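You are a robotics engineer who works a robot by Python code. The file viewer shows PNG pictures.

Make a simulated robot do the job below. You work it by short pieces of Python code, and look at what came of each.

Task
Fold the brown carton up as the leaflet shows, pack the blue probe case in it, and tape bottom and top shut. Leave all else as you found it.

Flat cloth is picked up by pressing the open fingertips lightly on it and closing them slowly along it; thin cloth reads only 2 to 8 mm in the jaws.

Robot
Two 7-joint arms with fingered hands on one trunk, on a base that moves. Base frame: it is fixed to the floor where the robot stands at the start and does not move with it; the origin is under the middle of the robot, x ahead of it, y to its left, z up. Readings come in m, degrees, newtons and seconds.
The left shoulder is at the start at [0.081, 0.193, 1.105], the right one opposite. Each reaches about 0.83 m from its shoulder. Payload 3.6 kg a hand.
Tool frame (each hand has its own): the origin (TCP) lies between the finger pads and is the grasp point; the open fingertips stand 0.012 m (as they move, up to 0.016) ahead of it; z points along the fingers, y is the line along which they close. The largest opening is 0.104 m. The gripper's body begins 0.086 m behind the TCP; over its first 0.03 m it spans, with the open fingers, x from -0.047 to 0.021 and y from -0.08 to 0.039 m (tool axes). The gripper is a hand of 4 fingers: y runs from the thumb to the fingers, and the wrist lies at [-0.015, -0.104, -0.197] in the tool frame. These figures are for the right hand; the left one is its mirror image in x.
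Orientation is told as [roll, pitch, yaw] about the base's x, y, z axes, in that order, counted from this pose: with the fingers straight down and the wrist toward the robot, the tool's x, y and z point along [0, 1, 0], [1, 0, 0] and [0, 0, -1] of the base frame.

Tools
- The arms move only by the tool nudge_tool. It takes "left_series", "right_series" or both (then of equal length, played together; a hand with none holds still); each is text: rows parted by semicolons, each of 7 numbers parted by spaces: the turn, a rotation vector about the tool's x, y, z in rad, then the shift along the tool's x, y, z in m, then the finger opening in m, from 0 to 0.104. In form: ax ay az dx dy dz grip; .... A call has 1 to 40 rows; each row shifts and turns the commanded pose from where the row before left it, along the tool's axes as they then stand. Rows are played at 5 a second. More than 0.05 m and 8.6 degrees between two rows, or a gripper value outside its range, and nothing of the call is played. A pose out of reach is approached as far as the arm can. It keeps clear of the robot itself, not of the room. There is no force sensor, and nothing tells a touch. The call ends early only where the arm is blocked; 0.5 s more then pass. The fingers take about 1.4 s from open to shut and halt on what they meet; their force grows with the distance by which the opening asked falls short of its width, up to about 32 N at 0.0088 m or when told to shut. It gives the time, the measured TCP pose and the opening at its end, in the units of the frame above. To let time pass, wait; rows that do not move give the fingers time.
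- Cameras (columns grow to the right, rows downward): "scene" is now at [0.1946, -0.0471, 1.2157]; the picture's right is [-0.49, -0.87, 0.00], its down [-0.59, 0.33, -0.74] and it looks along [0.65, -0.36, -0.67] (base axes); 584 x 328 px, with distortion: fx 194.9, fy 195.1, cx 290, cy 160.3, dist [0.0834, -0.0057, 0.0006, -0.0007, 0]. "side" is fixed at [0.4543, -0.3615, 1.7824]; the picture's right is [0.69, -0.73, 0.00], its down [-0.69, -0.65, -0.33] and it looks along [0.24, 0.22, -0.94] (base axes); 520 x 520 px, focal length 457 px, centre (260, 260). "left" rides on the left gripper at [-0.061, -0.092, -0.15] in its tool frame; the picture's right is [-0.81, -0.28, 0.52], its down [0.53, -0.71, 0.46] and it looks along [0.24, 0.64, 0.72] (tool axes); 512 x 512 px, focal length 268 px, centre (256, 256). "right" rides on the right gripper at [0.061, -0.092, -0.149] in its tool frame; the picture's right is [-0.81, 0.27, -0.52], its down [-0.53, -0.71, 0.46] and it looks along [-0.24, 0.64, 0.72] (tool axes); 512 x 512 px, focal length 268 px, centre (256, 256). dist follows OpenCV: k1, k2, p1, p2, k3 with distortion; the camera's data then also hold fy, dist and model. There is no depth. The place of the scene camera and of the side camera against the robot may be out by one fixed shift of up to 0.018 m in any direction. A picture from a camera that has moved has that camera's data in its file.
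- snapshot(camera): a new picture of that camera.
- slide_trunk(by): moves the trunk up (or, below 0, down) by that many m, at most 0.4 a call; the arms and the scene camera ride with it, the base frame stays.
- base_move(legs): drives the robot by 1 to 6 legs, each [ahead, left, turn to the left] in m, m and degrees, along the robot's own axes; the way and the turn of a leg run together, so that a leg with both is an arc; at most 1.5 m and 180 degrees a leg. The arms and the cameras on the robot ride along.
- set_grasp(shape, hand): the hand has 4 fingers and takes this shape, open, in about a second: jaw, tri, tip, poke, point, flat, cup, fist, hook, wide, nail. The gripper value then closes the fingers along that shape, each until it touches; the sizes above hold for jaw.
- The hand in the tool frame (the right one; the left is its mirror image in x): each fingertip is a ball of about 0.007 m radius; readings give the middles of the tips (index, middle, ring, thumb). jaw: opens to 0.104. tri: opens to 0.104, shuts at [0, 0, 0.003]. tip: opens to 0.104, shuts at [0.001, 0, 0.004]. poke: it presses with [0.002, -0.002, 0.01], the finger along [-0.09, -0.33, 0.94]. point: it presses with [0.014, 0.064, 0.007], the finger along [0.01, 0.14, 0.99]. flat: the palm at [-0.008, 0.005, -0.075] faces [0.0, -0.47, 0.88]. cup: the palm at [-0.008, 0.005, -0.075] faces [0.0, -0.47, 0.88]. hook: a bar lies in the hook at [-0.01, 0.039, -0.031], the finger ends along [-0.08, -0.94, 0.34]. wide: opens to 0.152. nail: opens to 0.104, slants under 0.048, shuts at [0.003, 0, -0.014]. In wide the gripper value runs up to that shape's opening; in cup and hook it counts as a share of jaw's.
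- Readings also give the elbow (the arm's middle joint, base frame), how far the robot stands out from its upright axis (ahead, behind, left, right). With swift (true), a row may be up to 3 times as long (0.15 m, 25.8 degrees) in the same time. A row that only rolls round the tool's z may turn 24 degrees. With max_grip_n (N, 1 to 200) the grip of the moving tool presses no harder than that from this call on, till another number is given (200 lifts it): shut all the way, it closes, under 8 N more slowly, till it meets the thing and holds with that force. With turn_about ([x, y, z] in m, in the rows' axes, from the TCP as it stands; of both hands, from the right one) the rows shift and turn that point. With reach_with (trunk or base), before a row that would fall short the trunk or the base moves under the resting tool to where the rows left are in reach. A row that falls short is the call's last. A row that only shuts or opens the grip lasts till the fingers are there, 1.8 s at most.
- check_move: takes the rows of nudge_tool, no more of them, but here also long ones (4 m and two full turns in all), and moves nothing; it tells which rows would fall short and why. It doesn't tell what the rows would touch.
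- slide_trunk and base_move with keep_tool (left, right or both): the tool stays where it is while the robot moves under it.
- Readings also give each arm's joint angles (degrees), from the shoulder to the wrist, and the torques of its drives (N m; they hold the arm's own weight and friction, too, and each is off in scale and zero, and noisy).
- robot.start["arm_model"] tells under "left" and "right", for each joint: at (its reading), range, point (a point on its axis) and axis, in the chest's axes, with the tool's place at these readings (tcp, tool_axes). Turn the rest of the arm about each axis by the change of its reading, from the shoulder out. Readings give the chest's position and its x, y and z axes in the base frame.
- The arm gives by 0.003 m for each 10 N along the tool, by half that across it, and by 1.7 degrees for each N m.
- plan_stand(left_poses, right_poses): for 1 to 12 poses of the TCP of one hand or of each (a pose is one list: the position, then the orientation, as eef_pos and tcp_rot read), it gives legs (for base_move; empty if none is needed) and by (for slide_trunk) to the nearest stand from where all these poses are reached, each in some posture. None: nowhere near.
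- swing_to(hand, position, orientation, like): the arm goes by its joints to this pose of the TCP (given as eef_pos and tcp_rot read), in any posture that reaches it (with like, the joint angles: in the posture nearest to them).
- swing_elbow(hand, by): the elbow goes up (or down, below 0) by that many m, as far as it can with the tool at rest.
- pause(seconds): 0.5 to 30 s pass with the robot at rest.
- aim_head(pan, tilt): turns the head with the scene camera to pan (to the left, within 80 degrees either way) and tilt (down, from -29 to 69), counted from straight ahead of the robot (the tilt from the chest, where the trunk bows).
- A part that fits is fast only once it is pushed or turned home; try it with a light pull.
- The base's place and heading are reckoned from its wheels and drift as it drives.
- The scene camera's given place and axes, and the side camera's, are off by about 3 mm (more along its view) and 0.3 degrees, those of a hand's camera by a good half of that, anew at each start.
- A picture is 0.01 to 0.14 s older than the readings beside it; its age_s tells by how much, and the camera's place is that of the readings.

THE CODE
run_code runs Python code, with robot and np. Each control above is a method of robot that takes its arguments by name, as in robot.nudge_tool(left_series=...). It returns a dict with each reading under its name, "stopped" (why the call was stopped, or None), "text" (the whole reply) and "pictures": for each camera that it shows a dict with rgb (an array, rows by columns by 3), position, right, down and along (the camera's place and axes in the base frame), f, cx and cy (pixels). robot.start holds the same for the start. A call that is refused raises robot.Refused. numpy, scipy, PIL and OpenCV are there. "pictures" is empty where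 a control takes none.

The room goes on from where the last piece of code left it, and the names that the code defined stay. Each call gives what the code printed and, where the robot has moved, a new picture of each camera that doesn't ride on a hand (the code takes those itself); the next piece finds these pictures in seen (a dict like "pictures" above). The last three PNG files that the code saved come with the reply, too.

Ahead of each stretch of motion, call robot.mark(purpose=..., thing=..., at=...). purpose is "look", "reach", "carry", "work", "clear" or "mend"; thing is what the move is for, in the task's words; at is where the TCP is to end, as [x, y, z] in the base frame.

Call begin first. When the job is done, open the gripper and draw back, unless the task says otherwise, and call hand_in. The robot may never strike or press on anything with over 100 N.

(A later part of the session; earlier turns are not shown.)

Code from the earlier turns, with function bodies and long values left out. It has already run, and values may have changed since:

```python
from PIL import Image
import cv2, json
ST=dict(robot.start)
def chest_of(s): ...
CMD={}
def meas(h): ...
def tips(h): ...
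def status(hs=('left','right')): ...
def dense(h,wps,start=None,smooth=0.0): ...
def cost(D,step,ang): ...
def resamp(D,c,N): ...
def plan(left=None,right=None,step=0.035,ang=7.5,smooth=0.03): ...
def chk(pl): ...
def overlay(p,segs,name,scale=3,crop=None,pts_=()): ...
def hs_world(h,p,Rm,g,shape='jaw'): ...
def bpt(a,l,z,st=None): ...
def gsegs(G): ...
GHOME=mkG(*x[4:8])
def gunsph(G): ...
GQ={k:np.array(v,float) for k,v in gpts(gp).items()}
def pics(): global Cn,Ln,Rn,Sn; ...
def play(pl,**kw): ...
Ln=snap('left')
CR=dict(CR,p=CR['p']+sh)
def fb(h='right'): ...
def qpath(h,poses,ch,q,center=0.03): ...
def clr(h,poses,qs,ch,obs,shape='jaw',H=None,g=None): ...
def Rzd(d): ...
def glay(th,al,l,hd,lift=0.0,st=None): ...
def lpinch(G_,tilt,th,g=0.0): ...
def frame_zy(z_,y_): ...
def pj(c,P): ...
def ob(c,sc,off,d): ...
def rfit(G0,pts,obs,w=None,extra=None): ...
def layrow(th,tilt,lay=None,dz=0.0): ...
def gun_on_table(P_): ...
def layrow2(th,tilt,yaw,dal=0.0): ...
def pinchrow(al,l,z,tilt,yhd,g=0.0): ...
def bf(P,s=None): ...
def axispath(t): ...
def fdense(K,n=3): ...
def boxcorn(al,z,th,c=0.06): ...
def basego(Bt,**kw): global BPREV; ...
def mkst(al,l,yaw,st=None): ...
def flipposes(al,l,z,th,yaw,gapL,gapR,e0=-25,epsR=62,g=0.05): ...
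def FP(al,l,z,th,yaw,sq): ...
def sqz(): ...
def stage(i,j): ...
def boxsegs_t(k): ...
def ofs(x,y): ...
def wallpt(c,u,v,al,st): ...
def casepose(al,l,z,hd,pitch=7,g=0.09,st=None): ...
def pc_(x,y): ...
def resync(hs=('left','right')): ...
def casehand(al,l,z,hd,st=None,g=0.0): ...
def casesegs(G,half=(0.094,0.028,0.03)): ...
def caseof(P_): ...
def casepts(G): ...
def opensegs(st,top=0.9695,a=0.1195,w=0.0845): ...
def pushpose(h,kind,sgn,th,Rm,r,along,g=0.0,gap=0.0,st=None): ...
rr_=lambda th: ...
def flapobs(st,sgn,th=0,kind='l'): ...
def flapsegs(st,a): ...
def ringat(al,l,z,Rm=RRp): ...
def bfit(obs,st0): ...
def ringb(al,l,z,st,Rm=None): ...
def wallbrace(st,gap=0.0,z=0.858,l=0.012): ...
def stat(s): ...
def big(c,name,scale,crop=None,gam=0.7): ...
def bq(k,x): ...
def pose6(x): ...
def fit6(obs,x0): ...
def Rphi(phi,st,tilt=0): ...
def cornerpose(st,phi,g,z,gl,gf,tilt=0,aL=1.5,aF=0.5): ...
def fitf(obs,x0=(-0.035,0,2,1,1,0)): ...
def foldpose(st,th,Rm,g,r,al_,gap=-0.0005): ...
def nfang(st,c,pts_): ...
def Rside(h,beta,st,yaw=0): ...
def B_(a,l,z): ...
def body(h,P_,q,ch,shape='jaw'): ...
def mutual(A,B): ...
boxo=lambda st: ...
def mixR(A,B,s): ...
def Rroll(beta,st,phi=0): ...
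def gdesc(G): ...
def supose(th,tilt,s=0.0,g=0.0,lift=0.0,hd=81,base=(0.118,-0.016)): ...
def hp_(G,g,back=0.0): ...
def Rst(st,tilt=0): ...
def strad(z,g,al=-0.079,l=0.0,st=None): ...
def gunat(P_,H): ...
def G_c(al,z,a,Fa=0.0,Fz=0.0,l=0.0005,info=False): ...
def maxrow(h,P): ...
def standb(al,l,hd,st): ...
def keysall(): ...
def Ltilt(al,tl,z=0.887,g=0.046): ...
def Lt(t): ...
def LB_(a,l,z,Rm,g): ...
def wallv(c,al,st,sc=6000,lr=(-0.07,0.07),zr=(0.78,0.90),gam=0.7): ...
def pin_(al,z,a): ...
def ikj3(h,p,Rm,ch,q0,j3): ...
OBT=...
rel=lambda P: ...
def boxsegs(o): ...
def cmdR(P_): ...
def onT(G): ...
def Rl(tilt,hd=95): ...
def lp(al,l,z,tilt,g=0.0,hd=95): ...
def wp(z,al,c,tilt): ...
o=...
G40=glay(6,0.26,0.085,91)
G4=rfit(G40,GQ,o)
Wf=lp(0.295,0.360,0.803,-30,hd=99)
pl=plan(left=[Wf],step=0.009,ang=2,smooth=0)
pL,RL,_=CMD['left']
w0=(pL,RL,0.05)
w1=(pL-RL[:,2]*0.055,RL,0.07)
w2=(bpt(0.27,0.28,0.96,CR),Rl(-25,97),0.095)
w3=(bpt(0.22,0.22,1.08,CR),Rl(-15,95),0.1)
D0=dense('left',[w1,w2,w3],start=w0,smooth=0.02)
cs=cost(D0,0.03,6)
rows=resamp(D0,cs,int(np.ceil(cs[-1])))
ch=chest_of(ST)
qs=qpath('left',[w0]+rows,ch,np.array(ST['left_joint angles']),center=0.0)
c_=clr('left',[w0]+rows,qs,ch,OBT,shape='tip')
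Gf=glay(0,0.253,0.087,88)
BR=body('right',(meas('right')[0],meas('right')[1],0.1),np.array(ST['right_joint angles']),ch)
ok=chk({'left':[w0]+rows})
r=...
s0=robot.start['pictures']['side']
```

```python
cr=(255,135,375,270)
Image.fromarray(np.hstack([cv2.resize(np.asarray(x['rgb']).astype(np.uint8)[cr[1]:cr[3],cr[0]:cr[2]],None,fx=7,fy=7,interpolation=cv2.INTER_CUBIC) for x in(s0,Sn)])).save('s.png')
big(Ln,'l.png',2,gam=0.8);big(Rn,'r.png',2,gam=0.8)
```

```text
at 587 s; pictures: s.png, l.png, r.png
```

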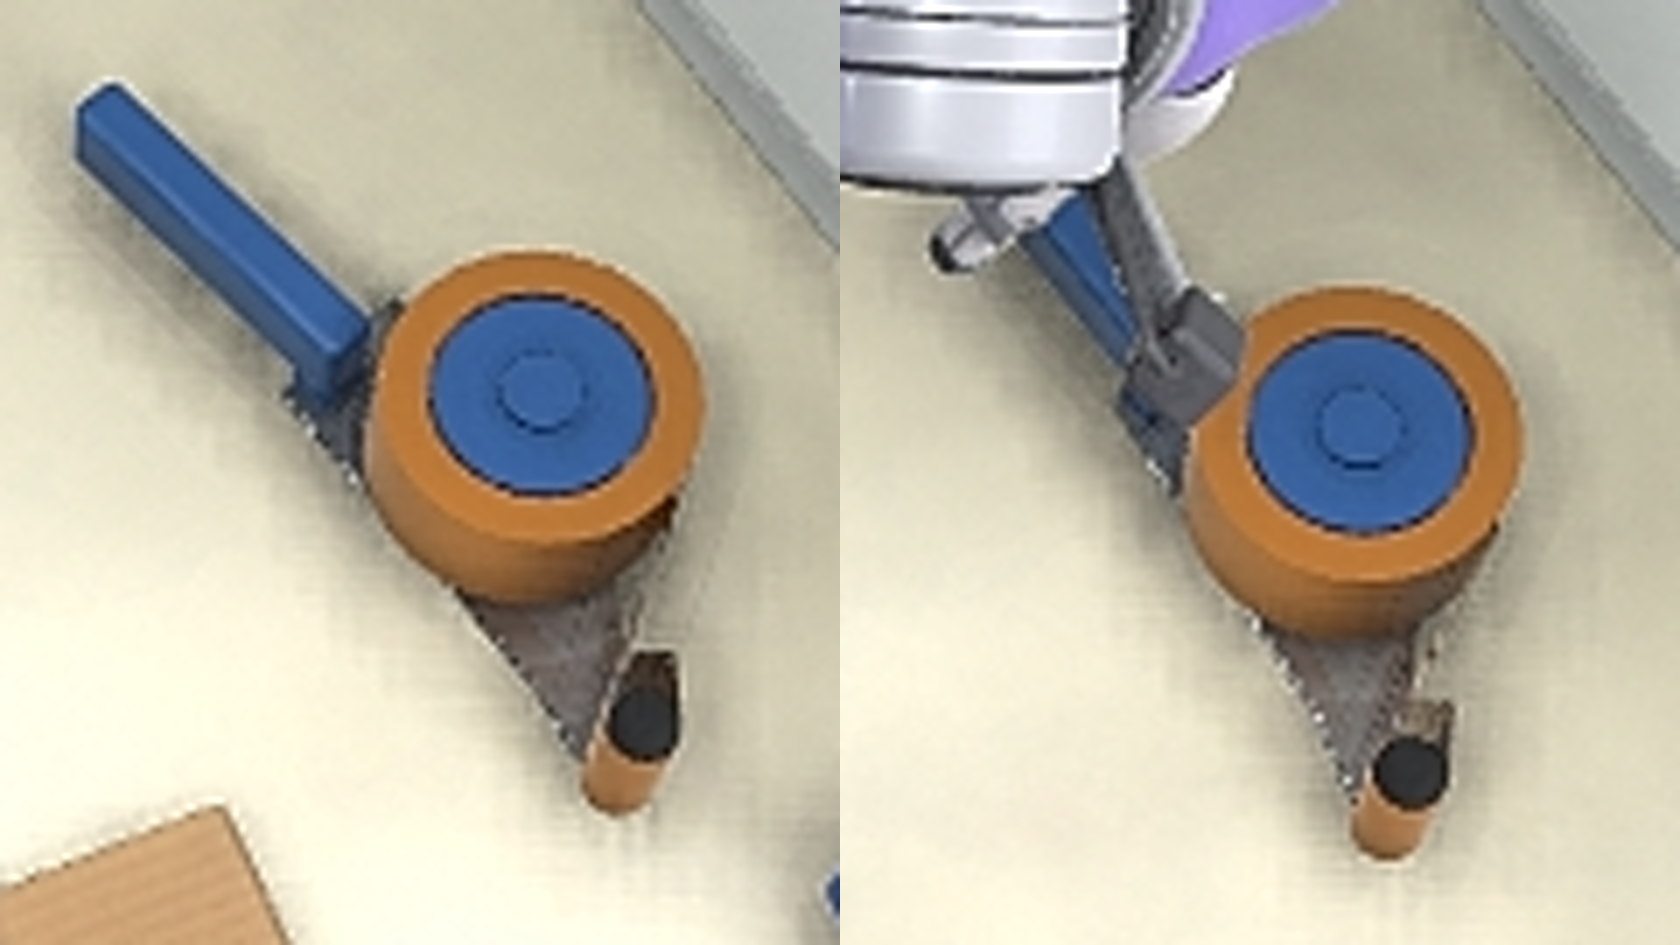

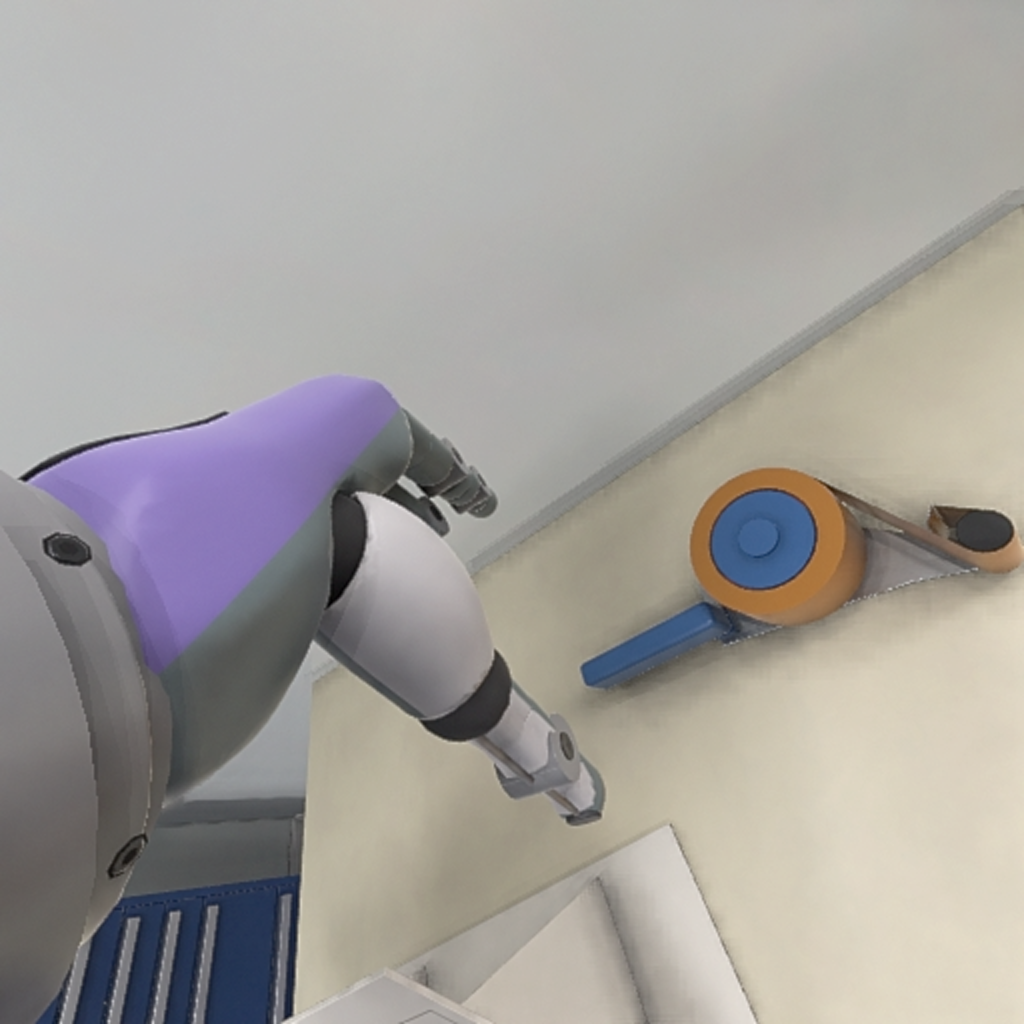

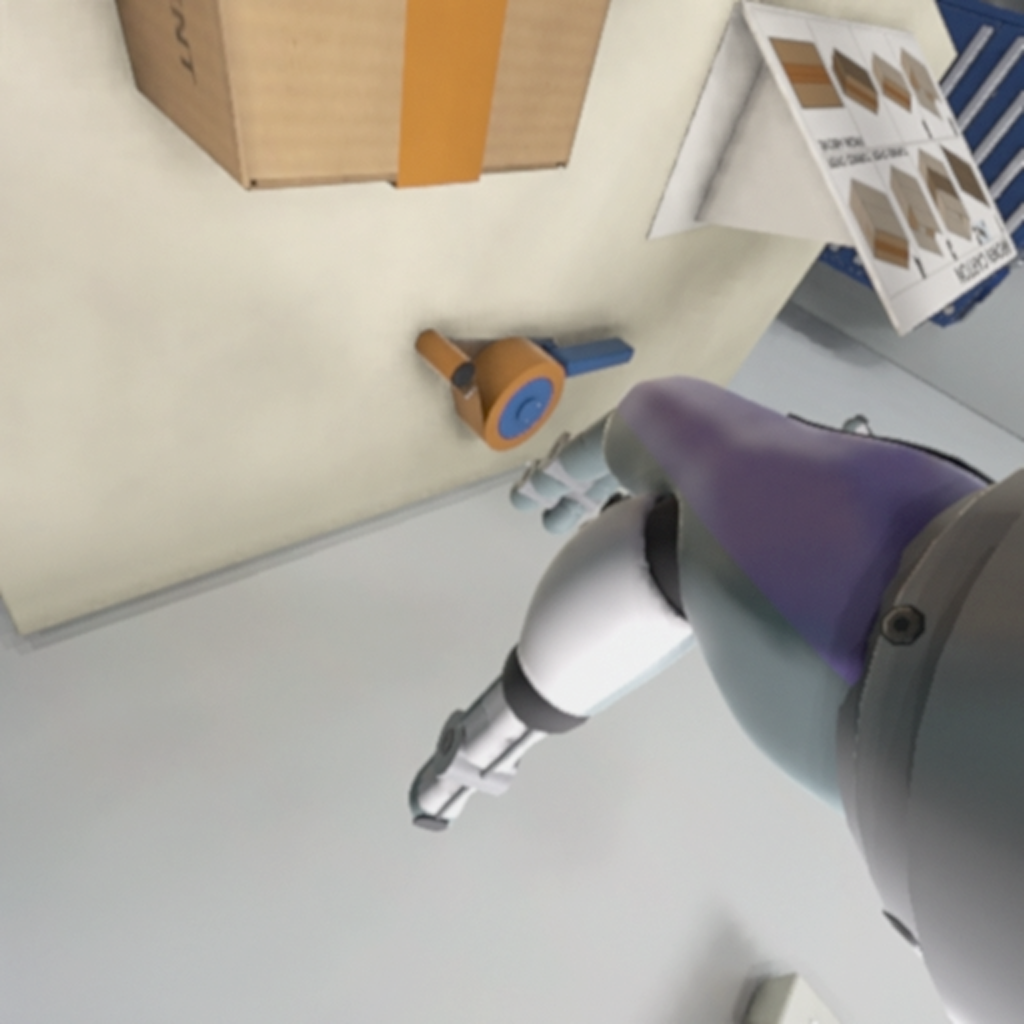

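Request:
hand_in()

```text
Handed in.
```

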